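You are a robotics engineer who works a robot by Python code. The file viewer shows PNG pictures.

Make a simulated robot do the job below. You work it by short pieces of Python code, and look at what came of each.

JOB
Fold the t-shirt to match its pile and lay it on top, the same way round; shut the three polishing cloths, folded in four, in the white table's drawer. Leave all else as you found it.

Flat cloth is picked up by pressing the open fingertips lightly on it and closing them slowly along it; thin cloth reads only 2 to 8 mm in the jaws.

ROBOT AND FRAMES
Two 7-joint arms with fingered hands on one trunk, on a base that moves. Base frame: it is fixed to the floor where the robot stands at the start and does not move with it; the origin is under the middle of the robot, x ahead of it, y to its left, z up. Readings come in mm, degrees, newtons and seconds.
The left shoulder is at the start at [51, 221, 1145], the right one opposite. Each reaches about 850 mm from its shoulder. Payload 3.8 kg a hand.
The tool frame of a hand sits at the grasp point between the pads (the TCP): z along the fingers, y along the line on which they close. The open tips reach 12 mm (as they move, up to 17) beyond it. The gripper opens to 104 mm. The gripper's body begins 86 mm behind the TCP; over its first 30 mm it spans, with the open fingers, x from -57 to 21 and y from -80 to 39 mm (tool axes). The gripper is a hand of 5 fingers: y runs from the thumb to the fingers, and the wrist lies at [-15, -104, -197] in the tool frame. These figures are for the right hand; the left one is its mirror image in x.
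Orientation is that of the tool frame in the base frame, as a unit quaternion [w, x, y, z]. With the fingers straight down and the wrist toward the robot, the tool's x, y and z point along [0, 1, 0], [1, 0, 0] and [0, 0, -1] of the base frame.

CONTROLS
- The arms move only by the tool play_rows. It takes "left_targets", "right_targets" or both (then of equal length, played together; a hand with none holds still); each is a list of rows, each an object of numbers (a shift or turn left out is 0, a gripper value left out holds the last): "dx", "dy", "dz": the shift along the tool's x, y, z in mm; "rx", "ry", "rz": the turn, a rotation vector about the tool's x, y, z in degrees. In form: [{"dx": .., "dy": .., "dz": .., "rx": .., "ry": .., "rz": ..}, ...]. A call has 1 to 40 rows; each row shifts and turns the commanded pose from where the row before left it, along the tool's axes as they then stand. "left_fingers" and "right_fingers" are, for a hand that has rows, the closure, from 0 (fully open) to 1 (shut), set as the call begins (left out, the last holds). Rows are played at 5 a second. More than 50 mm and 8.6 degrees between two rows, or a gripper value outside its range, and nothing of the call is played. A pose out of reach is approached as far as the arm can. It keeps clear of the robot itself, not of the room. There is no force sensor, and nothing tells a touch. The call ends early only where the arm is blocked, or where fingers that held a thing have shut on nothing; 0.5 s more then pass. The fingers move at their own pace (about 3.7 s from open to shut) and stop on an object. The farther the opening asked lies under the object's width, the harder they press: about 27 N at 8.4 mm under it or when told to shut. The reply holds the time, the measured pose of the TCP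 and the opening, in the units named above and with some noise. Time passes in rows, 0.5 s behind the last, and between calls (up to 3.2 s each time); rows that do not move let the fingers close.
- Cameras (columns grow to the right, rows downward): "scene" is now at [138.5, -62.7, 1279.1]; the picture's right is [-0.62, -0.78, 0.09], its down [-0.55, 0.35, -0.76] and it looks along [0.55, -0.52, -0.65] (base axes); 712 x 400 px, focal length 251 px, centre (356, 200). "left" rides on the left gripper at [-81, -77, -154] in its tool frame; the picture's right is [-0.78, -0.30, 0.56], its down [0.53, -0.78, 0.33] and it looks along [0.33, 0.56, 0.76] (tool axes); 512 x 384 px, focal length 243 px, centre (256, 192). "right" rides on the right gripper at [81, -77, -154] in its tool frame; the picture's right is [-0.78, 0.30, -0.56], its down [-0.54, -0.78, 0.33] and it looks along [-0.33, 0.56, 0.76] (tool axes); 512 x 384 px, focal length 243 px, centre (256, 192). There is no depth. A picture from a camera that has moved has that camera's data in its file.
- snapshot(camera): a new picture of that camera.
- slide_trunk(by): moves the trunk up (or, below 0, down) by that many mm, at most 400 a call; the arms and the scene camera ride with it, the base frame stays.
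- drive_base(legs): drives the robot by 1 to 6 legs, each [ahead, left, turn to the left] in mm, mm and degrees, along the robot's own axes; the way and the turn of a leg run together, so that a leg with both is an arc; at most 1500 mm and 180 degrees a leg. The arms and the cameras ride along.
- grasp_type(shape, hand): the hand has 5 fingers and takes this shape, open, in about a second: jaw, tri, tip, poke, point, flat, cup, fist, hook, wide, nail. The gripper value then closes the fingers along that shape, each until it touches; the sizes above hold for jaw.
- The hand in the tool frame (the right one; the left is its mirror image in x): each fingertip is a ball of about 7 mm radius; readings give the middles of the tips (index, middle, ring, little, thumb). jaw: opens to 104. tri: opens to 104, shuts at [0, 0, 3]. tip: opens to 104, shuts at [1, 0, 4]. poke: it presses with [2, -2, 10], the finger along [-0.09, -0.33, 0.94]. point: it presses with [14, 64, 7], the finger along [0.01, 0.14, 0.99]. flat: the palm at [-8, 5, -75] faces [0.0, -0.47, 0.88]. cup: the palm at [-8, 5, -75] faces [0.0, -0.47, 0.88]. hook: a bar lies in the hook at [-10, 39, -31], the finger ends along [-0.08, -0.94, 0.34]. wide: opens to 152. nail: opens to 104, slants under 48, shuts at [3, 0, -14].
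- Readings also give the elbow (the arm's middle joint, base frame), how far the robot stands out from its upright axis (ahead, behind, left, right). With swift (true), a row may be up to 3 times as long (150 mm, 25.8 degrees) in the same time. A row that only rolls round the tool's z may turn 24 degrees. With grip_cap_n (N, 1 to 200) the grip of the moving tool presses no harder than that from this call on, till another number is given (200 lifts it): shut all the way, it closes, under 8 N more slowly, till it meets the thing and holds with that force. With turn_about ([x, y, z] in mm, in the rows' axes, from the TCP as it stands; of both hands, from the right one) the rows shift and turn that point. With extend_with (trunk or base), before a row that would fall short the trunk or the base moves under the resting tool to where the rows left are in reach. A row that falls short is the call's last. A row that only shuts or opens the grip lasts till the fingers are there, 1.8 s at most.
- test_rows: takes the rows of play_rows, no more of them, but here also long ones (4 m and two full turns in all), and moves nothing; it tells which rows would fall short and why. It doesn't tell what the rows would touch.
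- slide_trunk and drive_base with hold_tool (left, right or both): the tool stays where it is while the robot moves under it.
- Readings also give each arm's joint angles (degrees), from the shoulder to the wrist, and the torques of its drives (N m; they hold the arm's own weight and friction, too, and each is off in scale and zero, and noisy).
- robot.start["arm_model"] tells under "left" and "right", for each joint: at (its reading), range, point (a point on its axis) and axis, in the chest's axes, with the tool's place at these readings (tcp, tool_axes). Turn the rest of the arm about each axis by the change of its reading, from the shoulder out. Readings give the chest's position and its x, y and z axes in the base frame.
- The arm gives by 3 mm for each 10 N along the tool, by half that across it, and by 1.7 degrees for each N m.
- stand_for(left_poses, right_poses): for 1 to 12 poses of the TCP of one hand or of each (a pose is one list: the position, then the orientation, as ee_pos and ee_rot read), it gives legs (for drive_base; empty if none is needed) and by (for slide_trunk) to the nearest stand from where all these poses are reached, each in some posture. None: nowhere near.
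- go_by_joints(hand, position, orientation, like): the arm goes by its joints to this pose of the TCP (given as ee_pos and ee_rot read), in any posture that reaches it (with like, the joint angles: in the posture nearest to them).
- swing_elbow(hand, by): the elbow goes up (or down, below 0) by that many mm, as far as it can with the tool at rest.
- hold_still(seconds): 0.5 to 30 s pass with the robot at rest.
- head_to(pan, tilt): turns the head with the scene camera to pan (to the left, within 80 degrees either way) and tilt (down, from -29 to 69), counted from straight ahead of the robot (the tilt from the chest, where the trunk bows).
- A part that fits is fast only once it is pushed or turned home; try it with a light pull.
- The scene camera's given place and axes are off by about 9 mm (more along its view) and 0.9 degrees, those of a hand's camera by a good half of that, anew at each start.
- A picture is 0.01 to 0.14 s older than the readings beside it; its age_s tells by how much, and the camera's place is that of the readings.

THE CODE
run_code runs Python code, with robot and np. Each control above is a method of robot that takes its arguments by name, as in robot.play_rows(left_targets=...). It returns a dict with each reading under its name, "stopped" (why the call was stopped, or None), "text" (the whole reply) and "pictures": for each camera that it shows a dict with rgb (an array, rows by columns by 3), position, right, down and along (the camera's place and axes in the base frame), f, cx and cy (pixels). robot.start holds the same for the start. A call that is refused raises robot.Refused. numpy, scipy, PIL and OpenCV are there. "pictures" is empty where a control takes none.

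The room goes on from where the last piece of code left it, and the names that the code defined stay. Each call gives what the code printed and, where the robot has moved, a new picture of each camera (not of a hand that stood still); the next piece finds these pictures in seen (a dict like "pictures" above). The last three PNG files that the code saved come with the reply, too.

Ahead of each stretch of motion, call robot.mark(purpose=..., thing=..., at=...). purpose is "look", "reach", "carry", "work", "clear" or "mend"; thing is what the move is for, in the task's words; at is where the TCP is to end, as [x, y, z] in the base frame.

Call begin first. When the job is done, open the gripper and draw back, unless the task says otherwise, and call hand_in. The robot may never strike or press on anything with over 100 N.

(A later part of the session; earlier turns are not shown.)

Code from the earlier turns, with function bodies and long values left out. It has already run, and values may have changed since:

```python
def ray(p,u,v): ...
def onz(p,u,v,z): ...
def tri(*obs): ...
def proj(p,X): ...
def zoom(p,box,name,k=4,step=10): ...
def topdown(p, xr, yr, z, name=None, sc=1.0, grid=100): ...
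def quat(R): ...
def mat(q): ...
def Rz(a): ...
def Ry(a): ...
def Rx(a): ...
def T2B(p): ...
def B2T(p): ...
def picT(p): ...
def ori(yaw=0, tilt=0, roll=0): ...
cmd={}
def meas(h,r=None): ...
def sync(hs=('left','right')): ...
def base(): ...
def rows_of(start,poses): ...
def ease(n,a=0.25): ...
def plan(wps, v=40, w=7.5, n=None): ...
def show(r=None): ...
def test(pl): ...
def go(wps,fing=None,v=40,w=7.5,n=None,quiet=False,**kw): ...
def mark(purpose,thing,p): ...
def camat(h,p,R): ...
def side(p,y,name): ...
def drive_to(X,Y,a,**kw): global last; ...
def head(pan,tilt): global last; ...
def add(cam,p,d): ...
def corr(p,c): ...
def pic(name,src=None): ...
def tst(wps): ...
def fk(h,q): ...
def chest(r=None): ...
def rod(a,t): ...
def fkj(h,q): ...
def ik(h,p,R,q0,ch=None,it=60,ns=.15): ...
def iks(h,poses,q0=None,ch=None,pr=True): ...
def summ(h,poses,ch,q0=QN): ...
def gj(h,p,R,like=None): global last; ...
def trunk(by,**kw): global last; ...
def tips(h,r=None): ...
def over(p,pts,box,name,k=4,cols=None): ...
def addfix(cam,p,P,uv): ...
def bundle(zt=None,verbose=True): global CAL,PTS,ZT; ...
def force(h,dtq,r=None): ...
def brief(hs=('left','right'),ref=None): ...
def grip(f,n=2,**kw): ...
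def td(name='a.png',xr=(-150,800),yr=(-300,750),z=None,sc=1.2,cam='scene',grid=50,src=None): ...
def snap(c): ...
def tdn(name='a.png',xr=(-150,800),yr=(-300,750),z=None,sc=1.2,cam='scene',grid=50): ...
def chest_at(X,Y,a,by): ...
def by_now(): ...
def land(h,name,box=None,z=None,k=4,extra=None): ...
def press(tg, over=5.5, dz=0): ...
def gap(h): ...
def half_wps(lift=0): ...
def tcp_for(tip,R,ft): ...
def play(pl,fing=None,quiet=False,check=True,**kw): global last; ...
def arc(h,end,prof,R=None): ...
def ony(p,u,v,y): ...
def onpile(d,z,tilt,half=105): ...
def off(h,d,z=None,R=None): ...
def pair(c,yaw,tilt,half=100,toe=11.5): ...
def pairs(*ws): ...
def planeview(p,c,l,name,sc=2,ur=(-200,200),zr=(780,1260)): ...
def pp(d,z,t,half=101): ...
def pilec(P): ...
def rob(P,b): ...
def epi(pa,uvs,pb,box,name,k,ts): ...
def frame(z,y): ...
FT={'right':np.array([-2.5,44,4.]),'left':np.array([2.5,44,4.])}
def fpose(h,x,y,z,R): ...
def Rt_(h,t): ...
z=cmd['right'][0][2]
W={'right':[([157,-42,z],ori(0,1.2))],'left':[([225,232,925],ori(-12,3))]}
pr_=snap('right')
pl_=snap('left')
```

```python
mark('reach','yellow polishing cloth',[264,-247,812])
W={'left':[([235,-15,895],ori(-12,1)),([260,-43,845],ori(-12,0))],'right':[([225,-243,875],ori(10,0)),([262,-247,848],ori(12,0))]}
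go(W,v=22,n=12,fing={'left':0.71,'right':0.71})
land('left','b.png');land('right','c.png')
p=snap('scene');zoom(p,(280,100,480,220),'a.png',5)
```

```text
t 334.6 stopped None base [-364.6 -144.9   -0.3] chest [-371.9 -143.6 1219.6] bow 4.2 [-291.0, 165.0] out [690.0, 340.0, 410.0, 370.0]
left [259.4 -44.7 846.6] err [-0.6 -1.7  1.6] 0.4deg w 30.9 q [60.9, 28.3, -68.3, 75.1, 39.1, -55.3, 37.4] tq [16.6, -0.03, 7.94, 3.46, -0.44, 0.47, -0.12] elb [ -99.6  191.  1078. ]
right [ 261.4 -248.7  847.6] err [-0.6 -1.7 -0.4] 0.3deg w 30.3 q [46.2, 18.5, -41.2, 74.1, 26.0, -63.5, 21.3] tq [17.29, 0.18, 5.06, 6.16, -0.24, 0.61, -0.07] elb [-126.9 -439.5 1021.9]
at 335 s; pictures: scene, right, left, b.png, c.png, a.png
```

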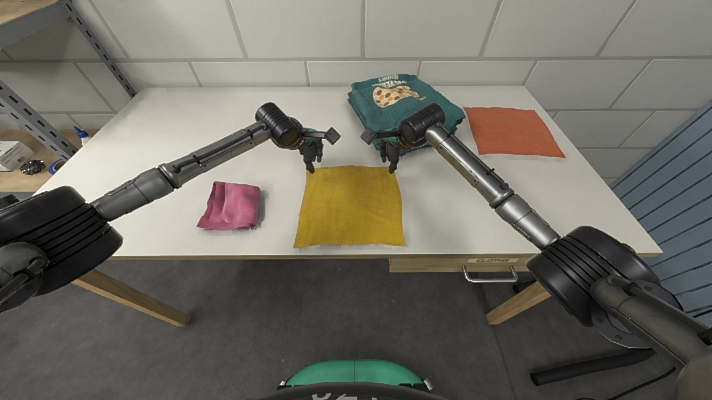

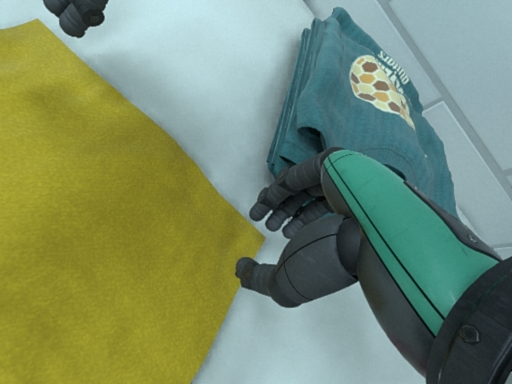

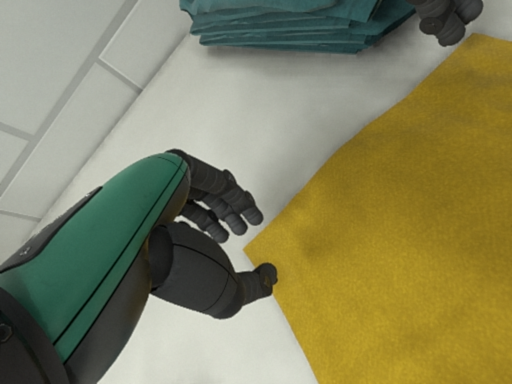

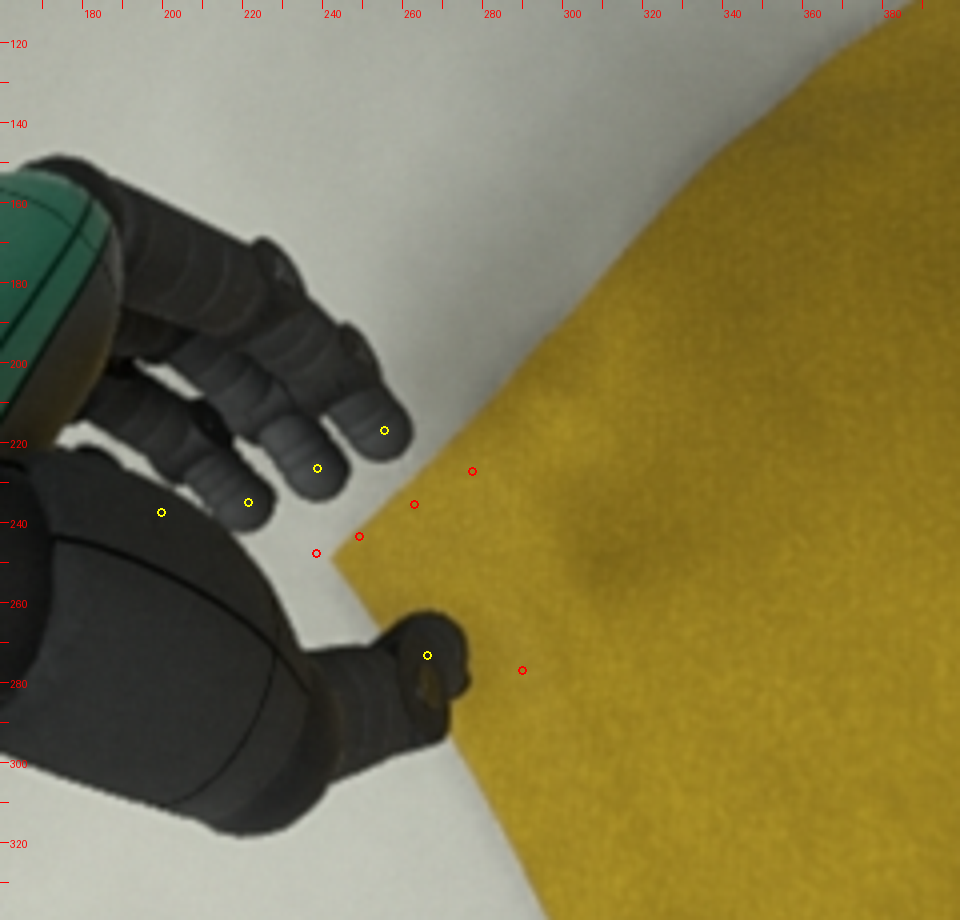

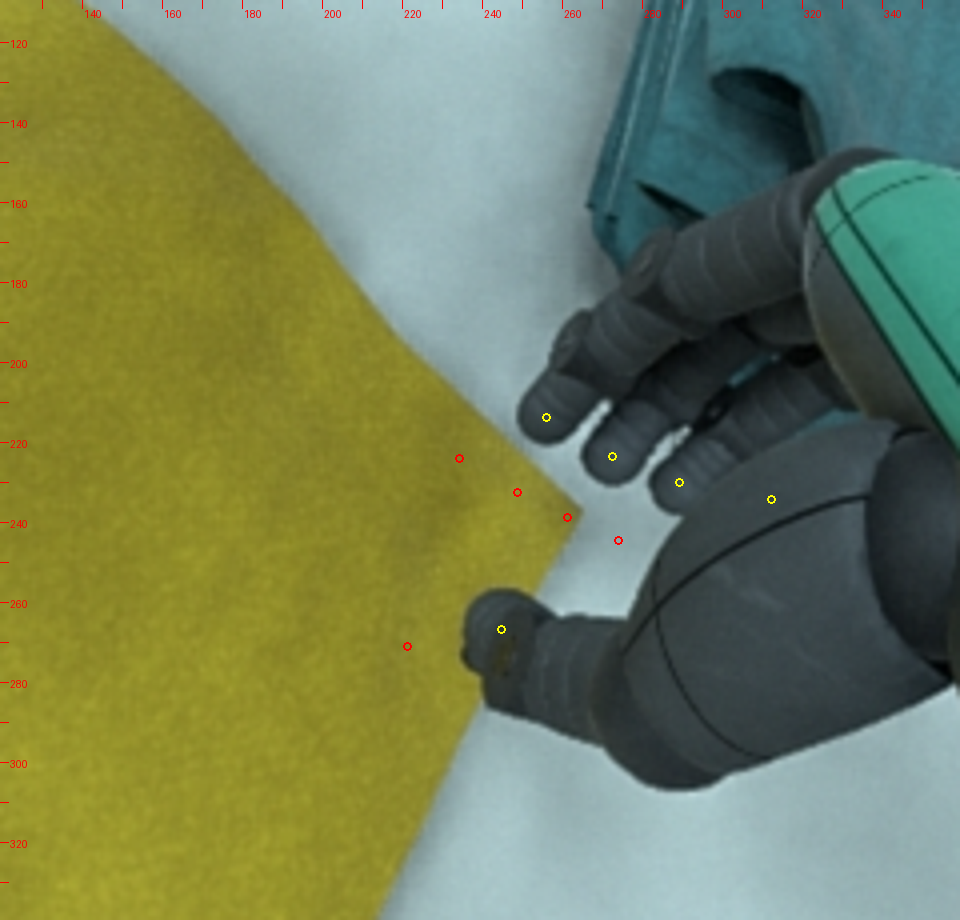

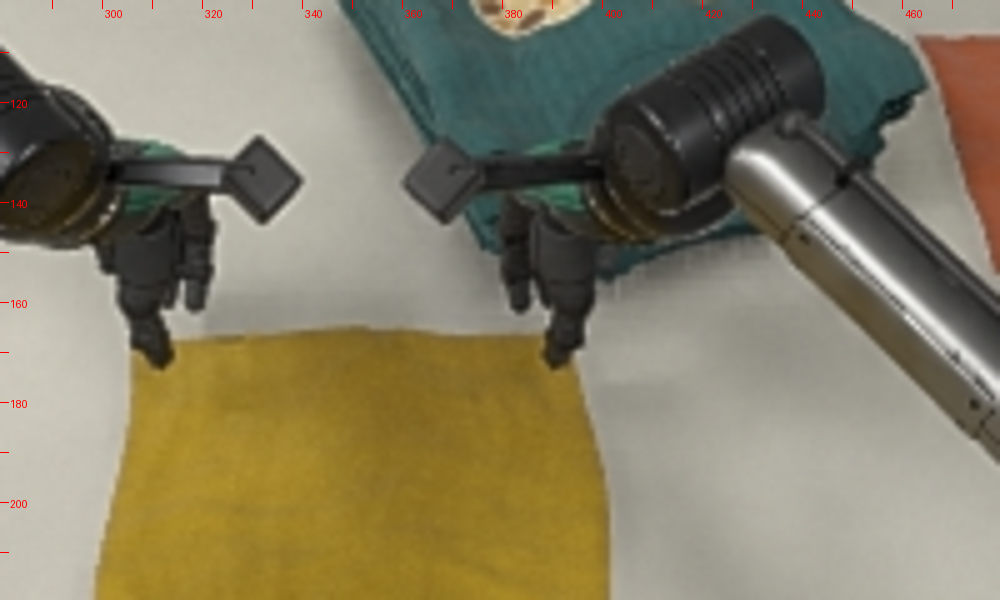

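```python
press({'left':(259,-42,ori(-12,0)),'right':(263,-246,ori(12,0))},over=5)
grip({'left':1.0,'right':1.0},n=9,grip_cap_n=10)
print(gap('left'),gap('right'));brief(['left','right'])
mark('work','yellow polishing cloth',[62,-41,838])
W={'left':[([250,-42,836],Rt_('left',4)),([212,-41,874],Rt_('left',17)),([160,-41,890],Rt_('left',30))],
   'right':[([254,-246,839],Rt_('right',4)),([216,-247,877],Rt_('right',17)),([164,-247,893],Rt_('right',30))]}
go(W,v=20,quiet=True);brief(['left','right'])
p=tdn('a.png',xr=(-50,400),yr=(-370,80),sc=2)
```

```text
pressed by {'left': np.float64(5.5), 'right': np.float64(5.1)} {'left': np.float64(812.0), 'right': np.float64(815.6)}
([13.9, 16.3], 11.5) ([13.6, 14.9], 10.4)
l [258.7 -46.1 813.1] err [-0.3 -4.1  8.2] w 0.0 tq [11.05, 2.21, 3.78, 0.38, -0.31, -0.7, -0.25] tipz [4.8, 4.9, 0.2, -12.6, 4.4] 
r [ 262.6 -246.   817.3] err [-0.4  0.   6.4] w 0.0 tq [11.96, 2.08, 3.21, 3.09, -0.44, -0.39, -0.13] tipz [4.0, 5.0, 0.4, -11.6, 5.1] 
l [158.3 -44.4 892.7] err [-1.7 -3.4  2.7] w 0.0 tq [11.55, 3.91, 8.41, 3.11, -0.98, -0.68, -0.3] tipz [5.4, 4.0, 0.2, -12.6, 4.3] 
r [ 162.2 -247.3  894.6] err [-1.8 -0.3  1.6] w 0.0 tq [9.58, 3.62, 5.88, 5.62, -1.13, -0.05, -0.21] tipz [4.0, 6.2, 0.4, -11.6, 5.1]
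at 343 s; pictures: scene, right, left, a.png
```

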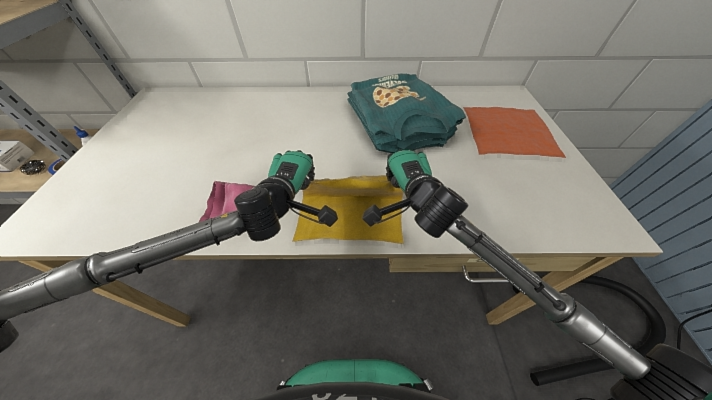

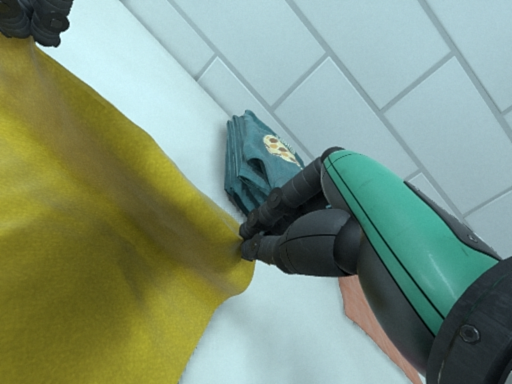

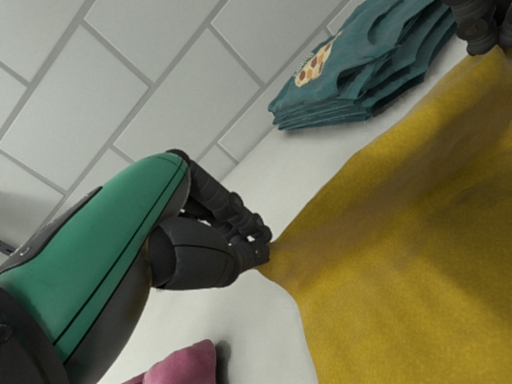

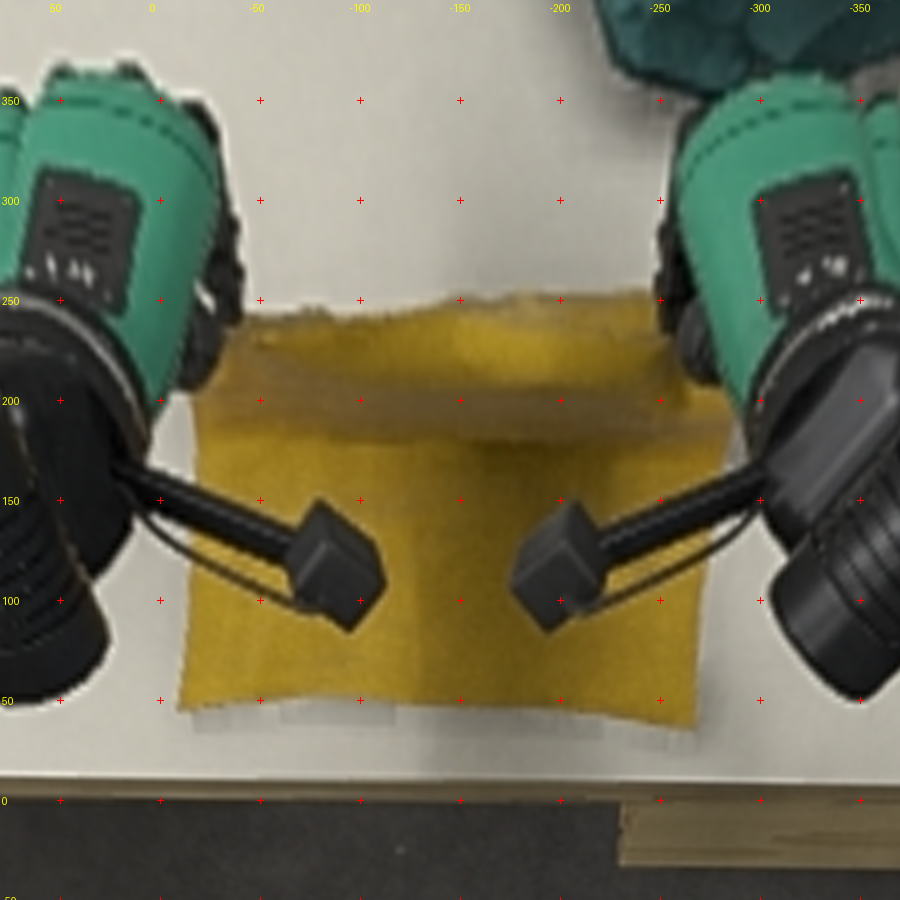

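```python
W={'left':[([112,-40,874],Rt_('left',41)),([74,-39,836],Rt_('left',48))],
   'right':[([110,-245,877],Rt_('right',41)),([68,-244,839],Rt_('right',48))]}
go(W,v=20,quiet=True);brief(['left','right'])
p=tdn('a.png',xr=(-50,400),yr=(-370,80),sc=2)
```

```text
l [ 72.8 -41.5 837.5] err [-1.2 -2.5  1.5] w 0.0 tq [7.16, 3.95, 6.6, 5.39, -0.87, -0.89, -0.2] tipz [5.4, 5.2, 0.2, -12.6, 3.8] 
r [  66.5 -243.9  840.3] err [-1.5  0.1  1.3] w 0.0 tq [3.5, 2.12, 3.41, 6.79, -0.86, -0.92, -0.23] tipz [4.0, 5.4, 0.4, -11.6, 5.1]
at 349 s; pictures: scene, right, left, a.png
```

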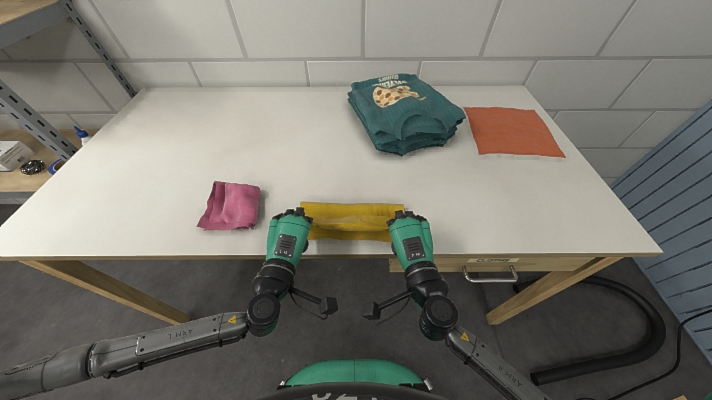

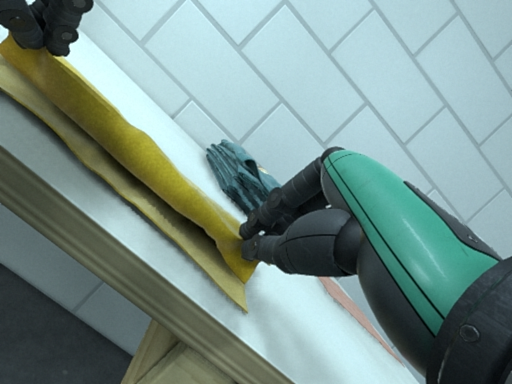

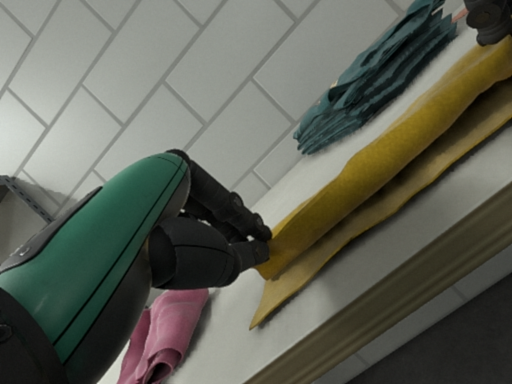

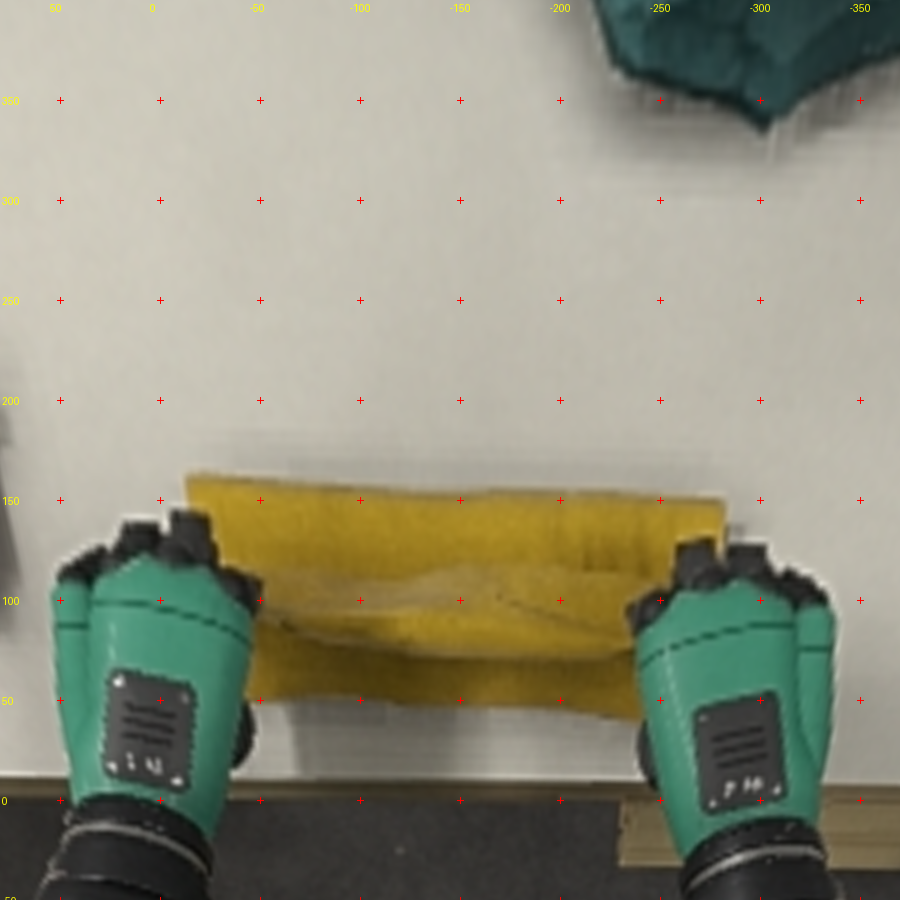

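```python
W={'left':[([91,-39,838],Rt_('left',50))],'right':[([88,-244,841],Rt_('right',50))]}
go(W,n=4,quiet=True);brief(['left','right'])
p=tdn('a.png',xr=(-50,400),yr=(-370,80),sc=2)
```

```text
l [ 89.6 -41.8 839.9] err [-1.4 -2.8  1.9] w 0.0 tq [8.2, 3.43, 6.49, 4.93, -0.99, -0.88, -0.16] tipz [5.4, 5.2, 0.2, -12.6, 3.8] 
r [  86.9 -244.5  841.3] err [-1.1 -0.5  0.3] w 0.0 tq [4.72, 1.94, 3.83, 6.95, -0.73, -0.75, -0.2] tipz [4.0, 5.4, 0.4, -11.6, 5.1]
at 350 s; pictures: scene, right, left, a.png
```

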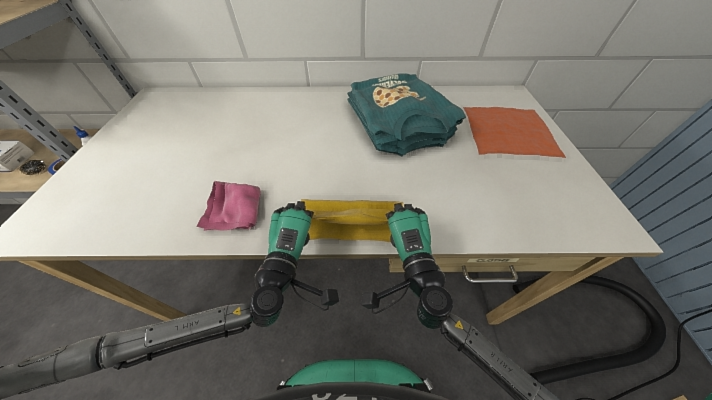

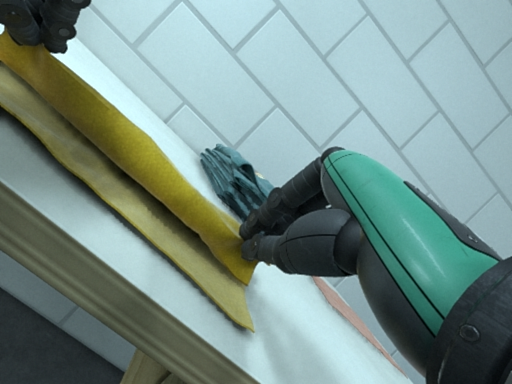

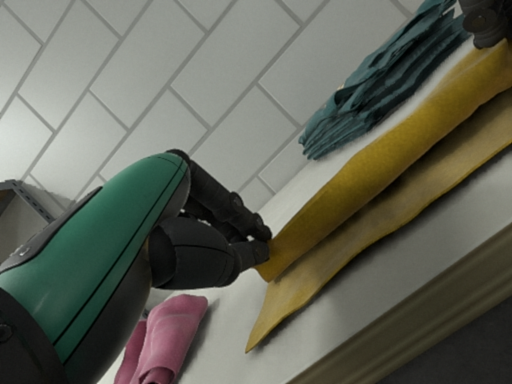

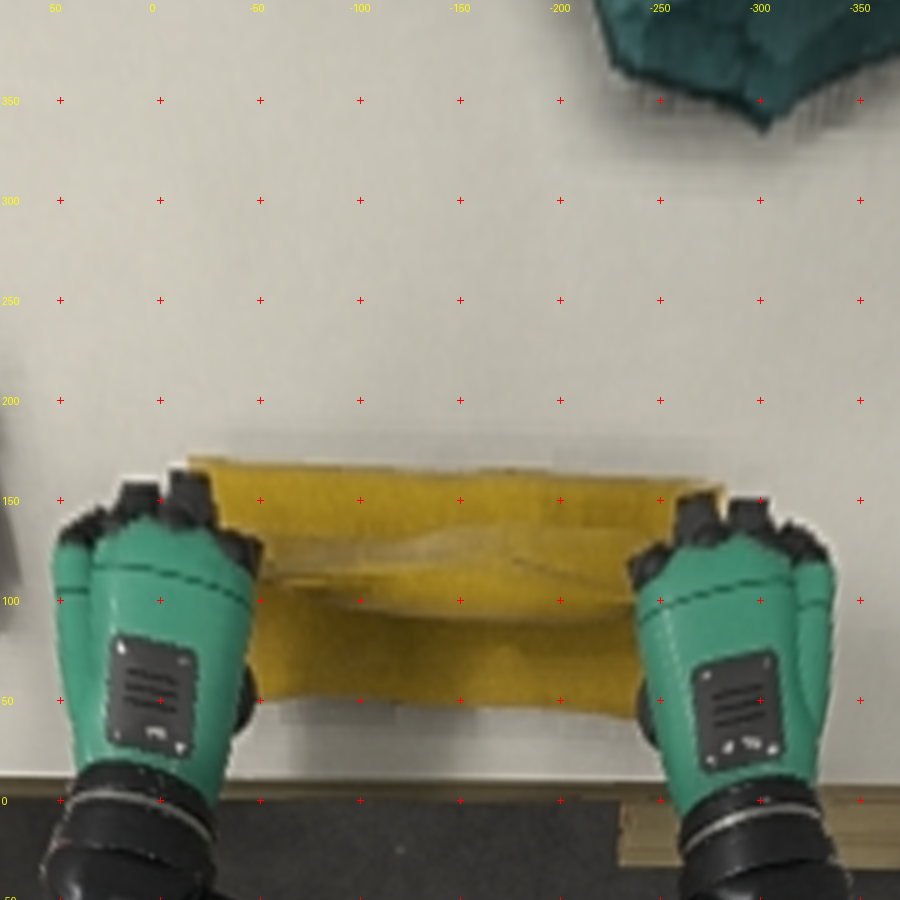

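```python
mark('clear','yellow polishing cloth',[15,-36,856])
go({'left':[([90,-40,840],Rt_('left',49))],'right':[([87,-243,843],Rt_('right',49))]},n=4,fing={'left':0.72,'right':0.72},quiet=True)
p=tdn('b.png',xr=(-50,400),yr=(-370,80),sc=2)
W={'left':[([52,-38,841],Rt_('left',46)),([15,-34,854],Rt_('left',38))],'right':[([49,-245,844],Rt_('right',46)),([12,-250,856],Rt_('right',38))]}
go(W,v=16,quiet=True)
p=tdn('a.png',xr=(-50,400),yr=(-370,80),sc=2)
```

```text
at 353 s; pictures: scene, right, left, b.png, a.png
```

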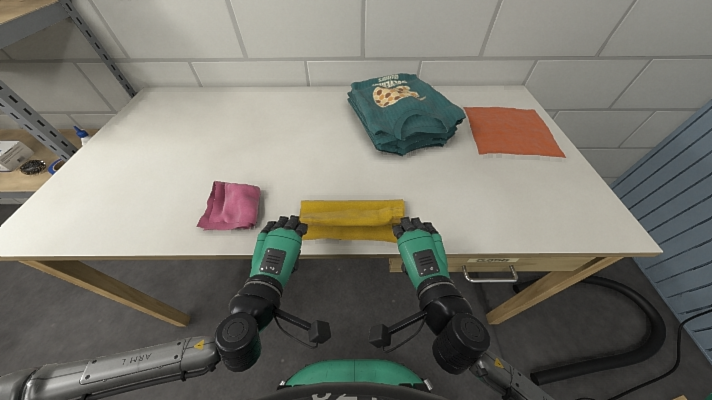

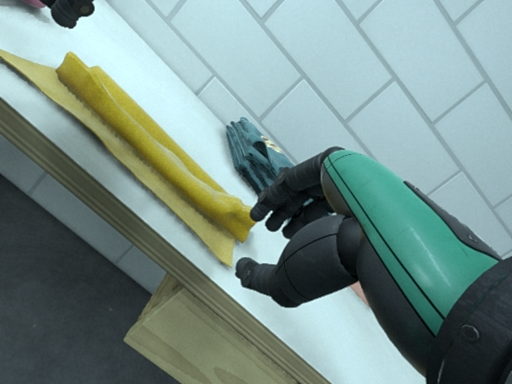

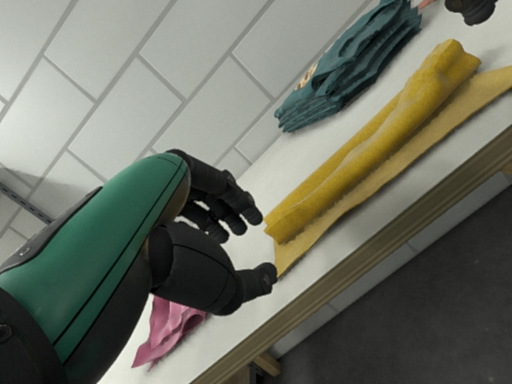

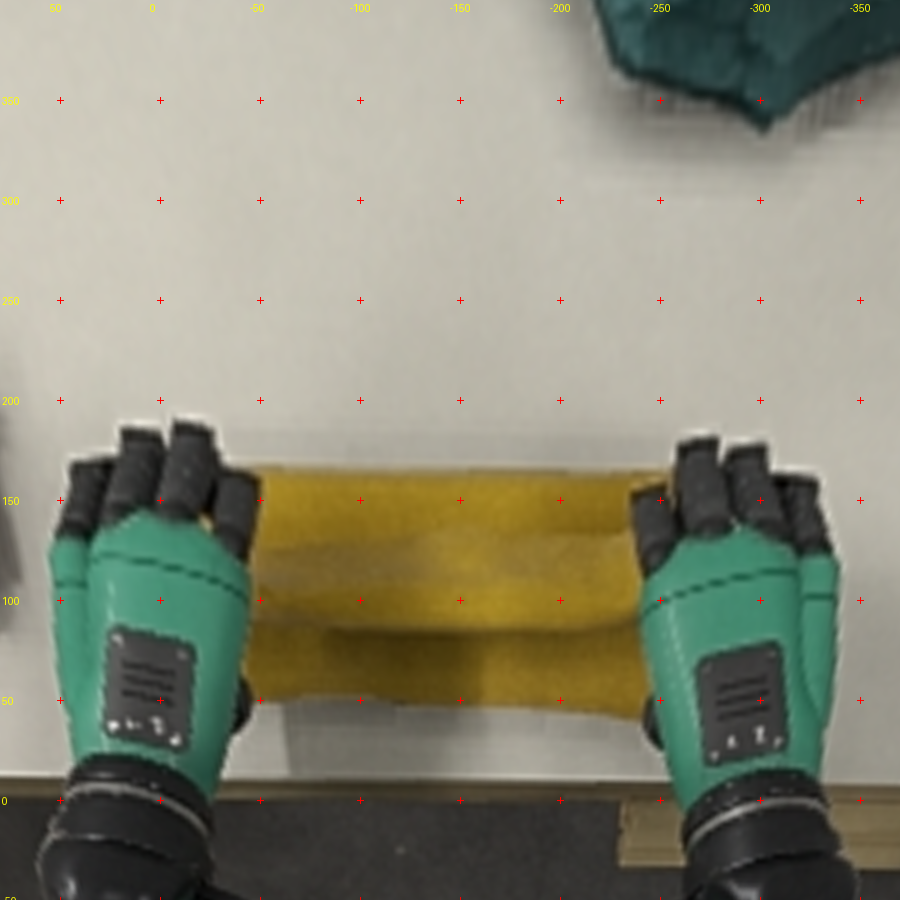

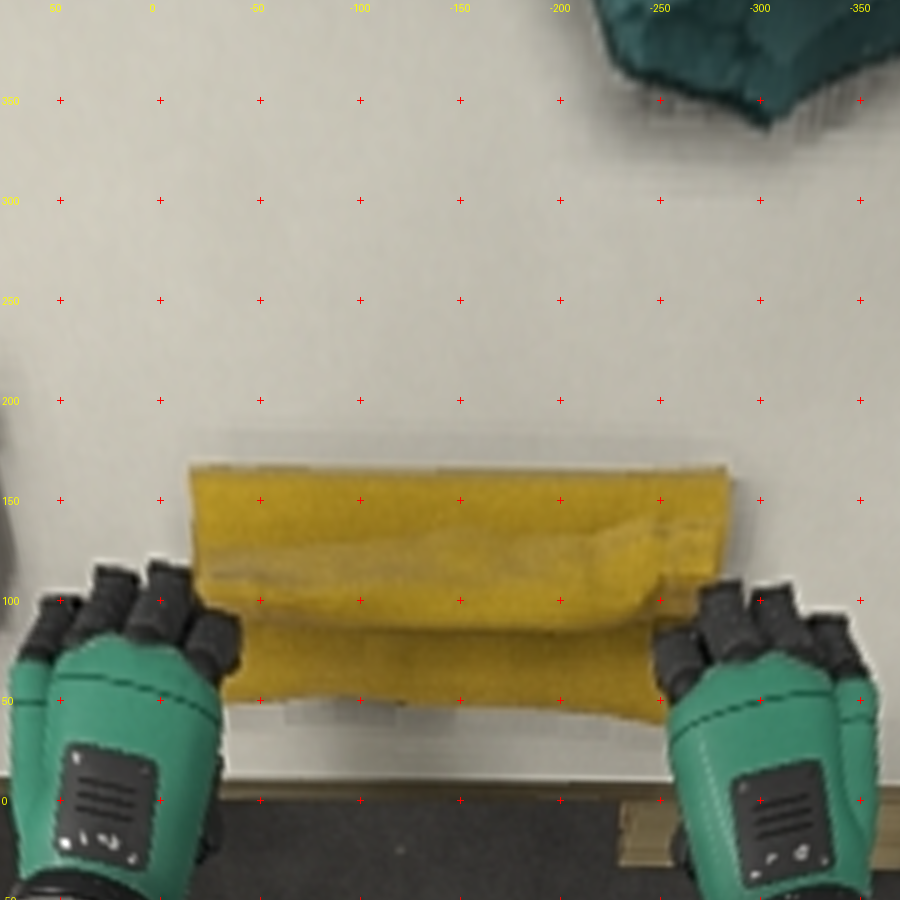

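```python
pl_=snap('left');pr_=snap('right');p=snap('scene')
zoom(pl_,(240,20,512,300),'a.png',4);zoom(pr_,(0,20,280,300),'b.png',4);zoom(p,(285,185,420,255),'c.png',8)
```

```text
at 353 s; pictures: a.png, b.png, c.png
```

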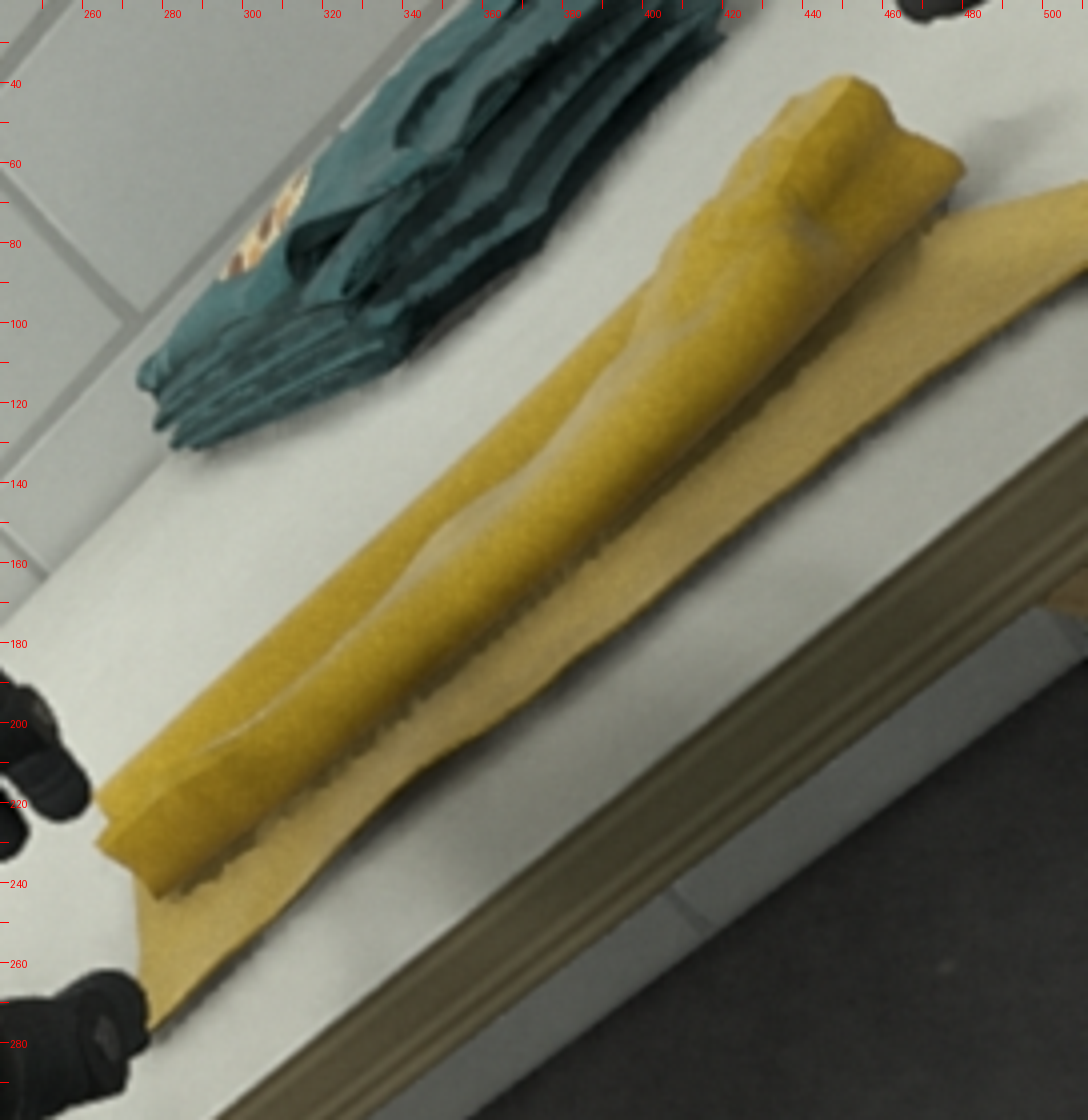

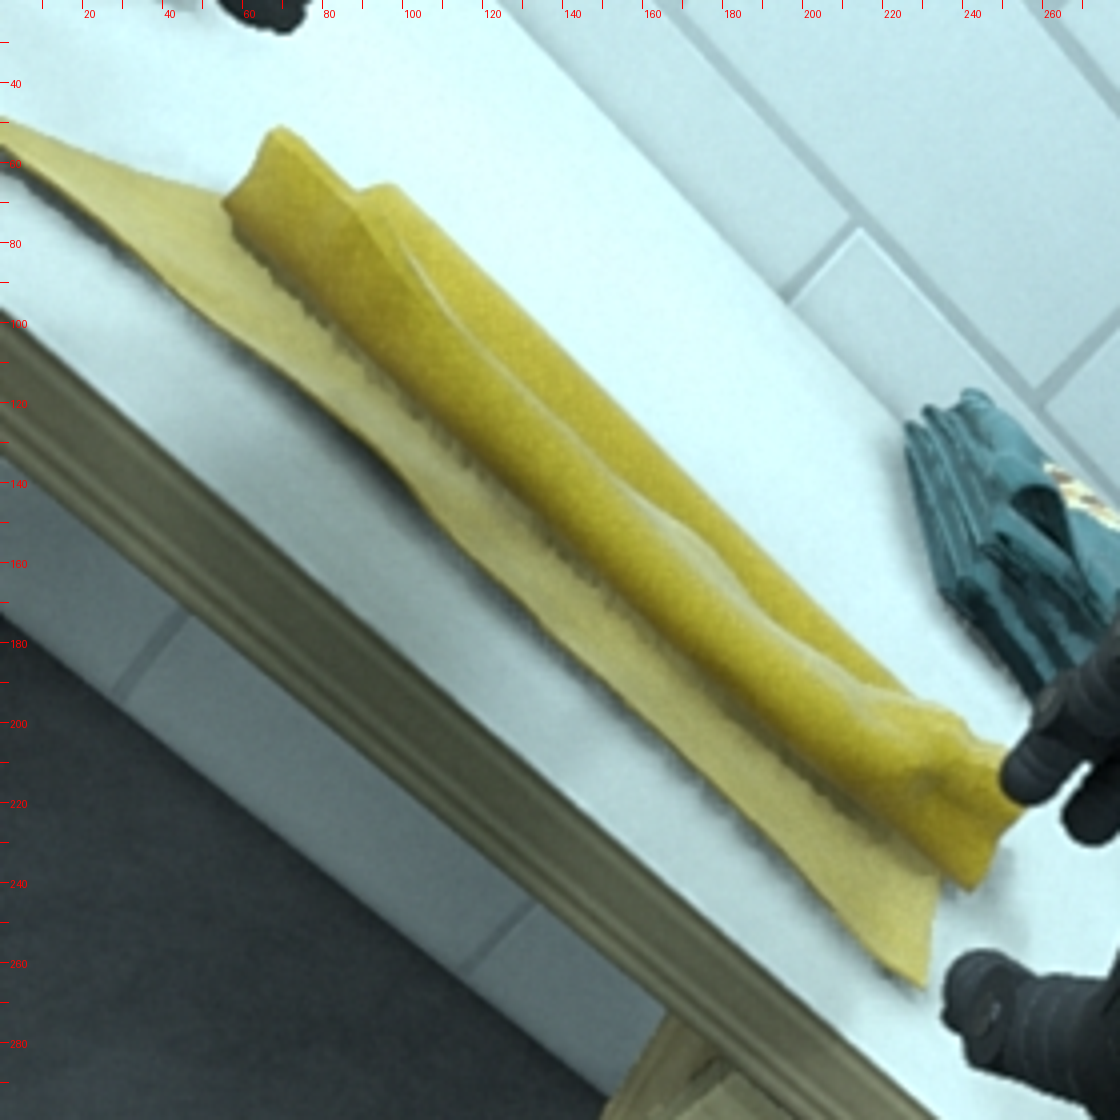

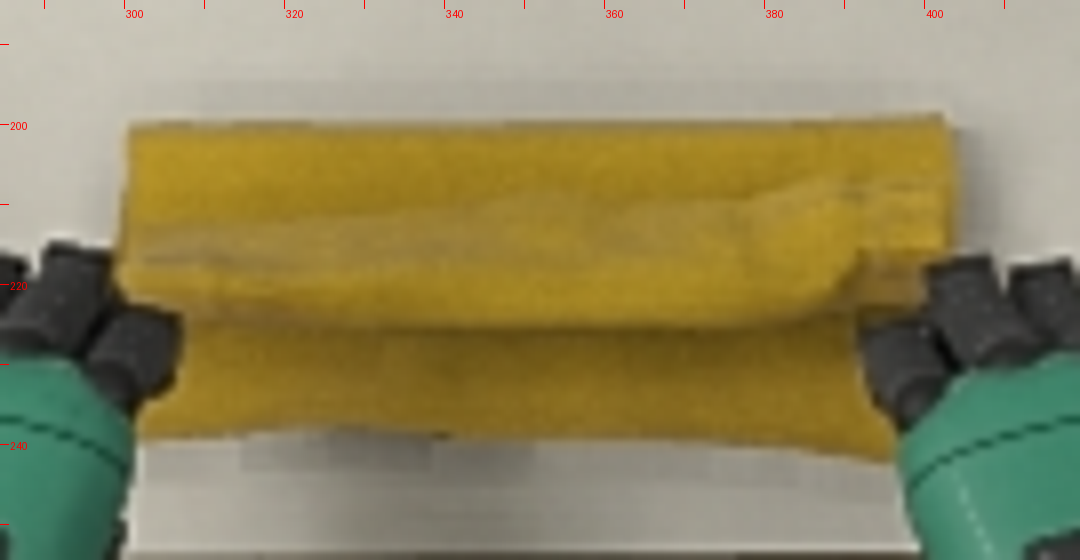

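```python
print(FT)
def T3(*o): return tri(list(o))
try:
    print(tri([(pl_,(263,231)),(pr_,(69,51))]))
    print(tri([(pl_,(278,244)),(pr_,(55,70))]))
    print(tri([(pl_,(263,218)),(pr_,(97,65))]))
    print(tri([(pl_,(480,63)),(pr_,(243,242))]))
except Exception as e: print(e)
# silhouette heights: ray of left cam through the curl's top, met with the scene ray
for uvl,uvs in (((348,153),(352,209)),((320,186),(325,212)),((451,38),(398,208)),((410,75),(385,209))):
    try: print(tri([(pl_,uvl),(p,uvs)]))
    except Exception as e: print(e)
for uvr,uvs in (((168,147),(352,209)),((120,106),(325,212)),((235,196),(392,207))):
    try: print(tri([(pr_,uvr),(p,uvs)]))
    except Exception as e: print(e)
```

```text
{'right': array([-2.5, 44. ,  4. ]), 'left': array([ 2.5, 44. ,  4. ])}
not enough values to unpack (expected 3, got 2)
not enough values to unpack (expected 3, got 2)
not enough values to unpack (expected 3, got 2)
not enough values to unpack (expected 3, got 2)
not enough values to unpack (expected 3, got 2)
not enough values to unpack (expected 3, got 2)
not enough values to unpack (expected 3, got 2)
not enough values to unpack (expected 3, got 2)
at 353 s; pictures: none, as the robot has not moved
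```

```python
for a,b in (((263,231),(69,51)),((278,244),(55,70)),((263,218),(97,65)),((480,63),(243,242))):
    print(tri((pl_,*a),(pr_,*b)))
for uvl,uvs in (((348,153),(352,209)),((320,186),(325,212)),((451,38),(398,208)),((410,75),(385,209))):
    print(tri((pl_,*uvl),(p,*uvs)))
for uvr,uvs in (((168,147),(352,209)),((120,106),(325,212)),((235,196),(392,207))):
    print(tri((pr_,*uvr),(p,*uvs)))
```

```text
(array([ 89.3, -23.3, 831. ]), [2.3, 2.3])
(array([ 86.2, -24.7, 809.2]), [2.2, 2.2])
(array([140.2, -19.9, 824.1]), [1.9, 1.9])
(array([  78.7, -269.1,  813.6]), [1.9, 1.9])
(array([ 130. , -149.6,  812.7]), [0.3, 0.3])
(array([120.1, -91.2, 812.1]), [9.2, 9.2])
(array([ 100.5, -266.1,  843.5]), [9.6, 9.6])
(array([ 106.5, -231.9,  839.4]), [3.6, 3.6])
(array([ 121.2, -144. ,  821.7]), [6.1, 6.1])
(array([113.7, -79.8, 820.8]), [4.0, 4.0])
(array([ 118.6, -239.8,  834.9]), [7.5, 7.5])
at 353 s; pictures: none, as the robot has not moved
```

```python
sync()
RB={'left':Ry(12)@ori(-14),'right':Ry(12)@ori(14)};YB={'left':-62,'right':-238};DZ={'left':-0.6,'right':2.7}
def fp(h,x,z): return fpose(h,x,YB[h],z+DZ[h],RB[h])
W={h:[([45,cmd[h][0][1]+(-6 if h=='left' else 4),885],Rt_(h,14)),fp(h,130,866),fp(h,130,832)] for h in RB}
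for h in RB:print(W[h][-1][0], (W[h][-1][0]+RB[h]@np.array([81 if h=='right' else -81,-77,-154])).round())
mark('mend','yellow polishing cloth',W['right'][-1][0])
go(W,v=24,fing={'left':0.3,'right':0.3},quiet=True);brief(['left','right'])
print(tips('left'),tips('right'))
pl_=snap('left');pr_=snap('right')
zoom(pl_,(200,100,512,384),'b.png',3);zoom(pr_,(0,100,312,384),'c.png',3)
```

```text
[ 88.5 -53.8 844.3] [  28. -114. 1015.]
[  88.5 -246.2  847.6] [  28. -186. 1018.]
l [ 89.  -53.4 844.3] err [ 0.5  0.4 -0. ] w 75.8 tq [11.5, 1.63, 7.72, 4.84, -0.5, 0.41, -0.11] tipz [4.0, 4.1, 0.2, -13.3, 3.5] 
r [  89.2 -246.6  848.4] err [ 0.7 -0.4  0.8] w 73.1 tq [10.93, 1.5, 4.15, 6.56, -0.33, 0.57, 0.0] tipz [4.2, 4.0, 1.2, -13.1, 3.0] 
[[128.2 -68.7 831.8]
 [131.1 -52.3 831.1]
 [137.3 -37.2 833.8]
 [144.3 -23.6 846.1]
 [ 46.2 -42.7 849.9]] [[ 127.7 -230.2  836. ]
 [ 132.9 -247.3  835. ]
 [ 137.5 -262.1  836.8]
 [ 142.9 -277.3  850.2]
 [  47.4 -257.6  854.2]]
at 356 s; pictures: scene, right, left, b.png, c.png
```

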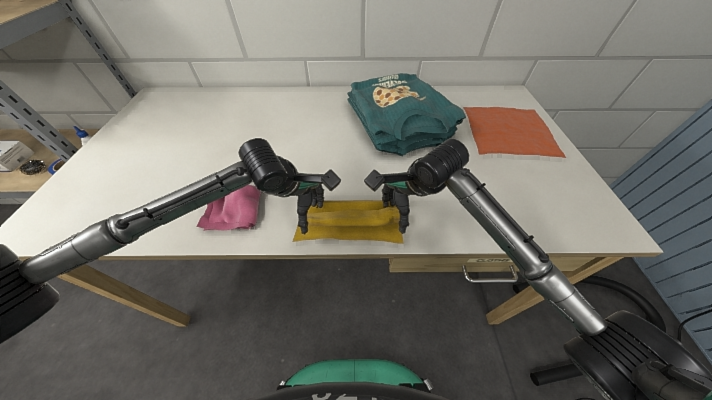

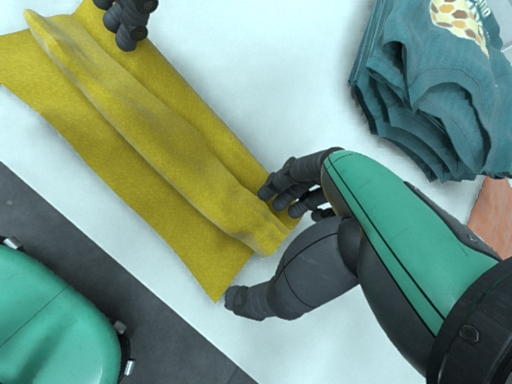

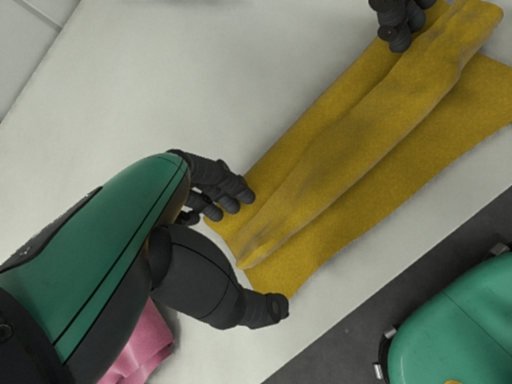

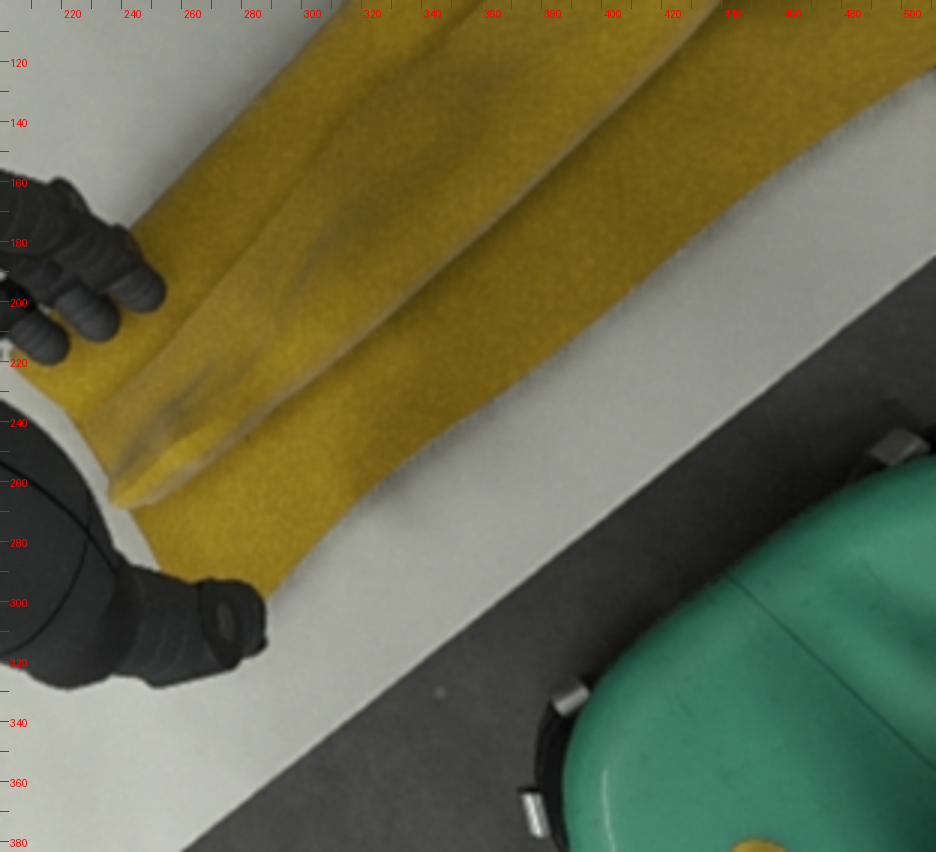

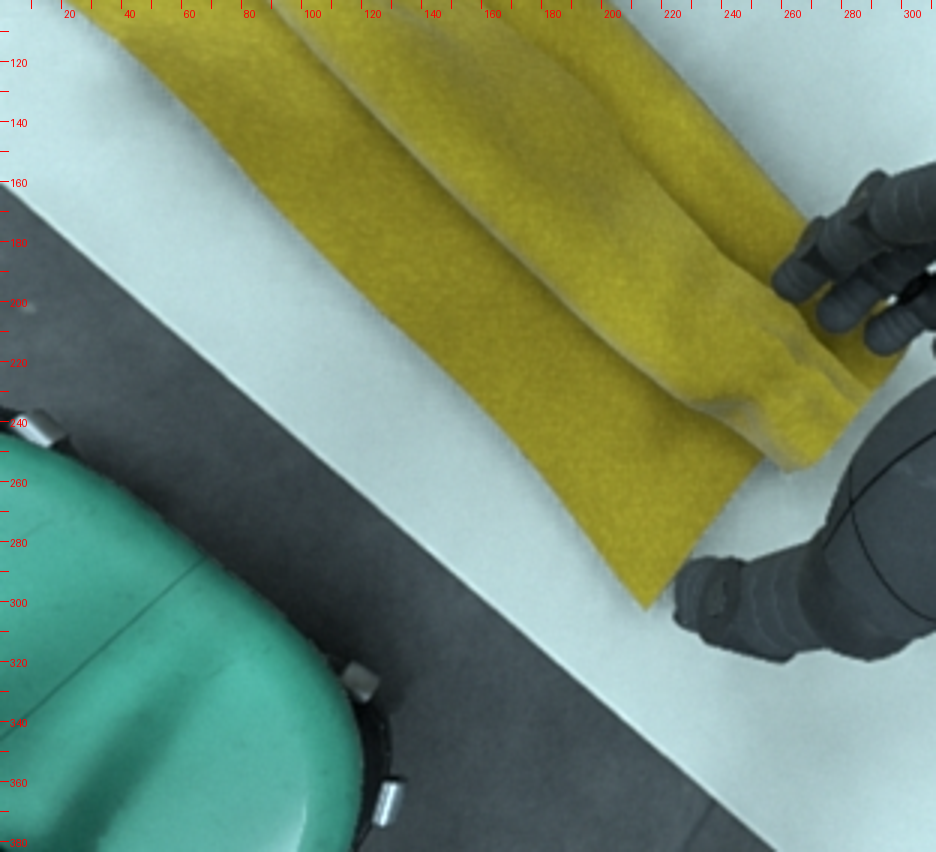

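```python
W={h:[fp(h,116,822),fp(h,80,820),fp(h,42,820)] for h in RB}
mark('mend','yellow polishing cloth',W['right'][-1][0])
go(W,v=11,quiet=True);brief(['left','right'])
p=tdn('a.png',xr=(-50,400),yr=(-370,80),sc=2)
pl_=snap('left');pr_=snap('right')
zoom(pl_,(150,0,512,300),'b.png',3);zoom(pr_,(0,0,362,300),'c.png',3)
```

```text
l [  0.1 -54.2 832.8] err [-0.4 -0.4  0.5] w 75.8 tq [9.85, 1.79, 7.61, 5.13, -0.5, 0.29, -0.11] tipz [4.0, 4.1, 0.2, -13.3, 3.5] 
r [   1.4 -246.   836. ] err [1.  0.2 0.4] w 73.1 tq [8.35, 1.59, 3.77, 6.07, -0.22, 0.39, -0.08] tipz [4.2, 4.0, 1.2, -13.1, 3.0]
at 358 s; pictures: scene, right, left, a.png, b.png, c.png
```

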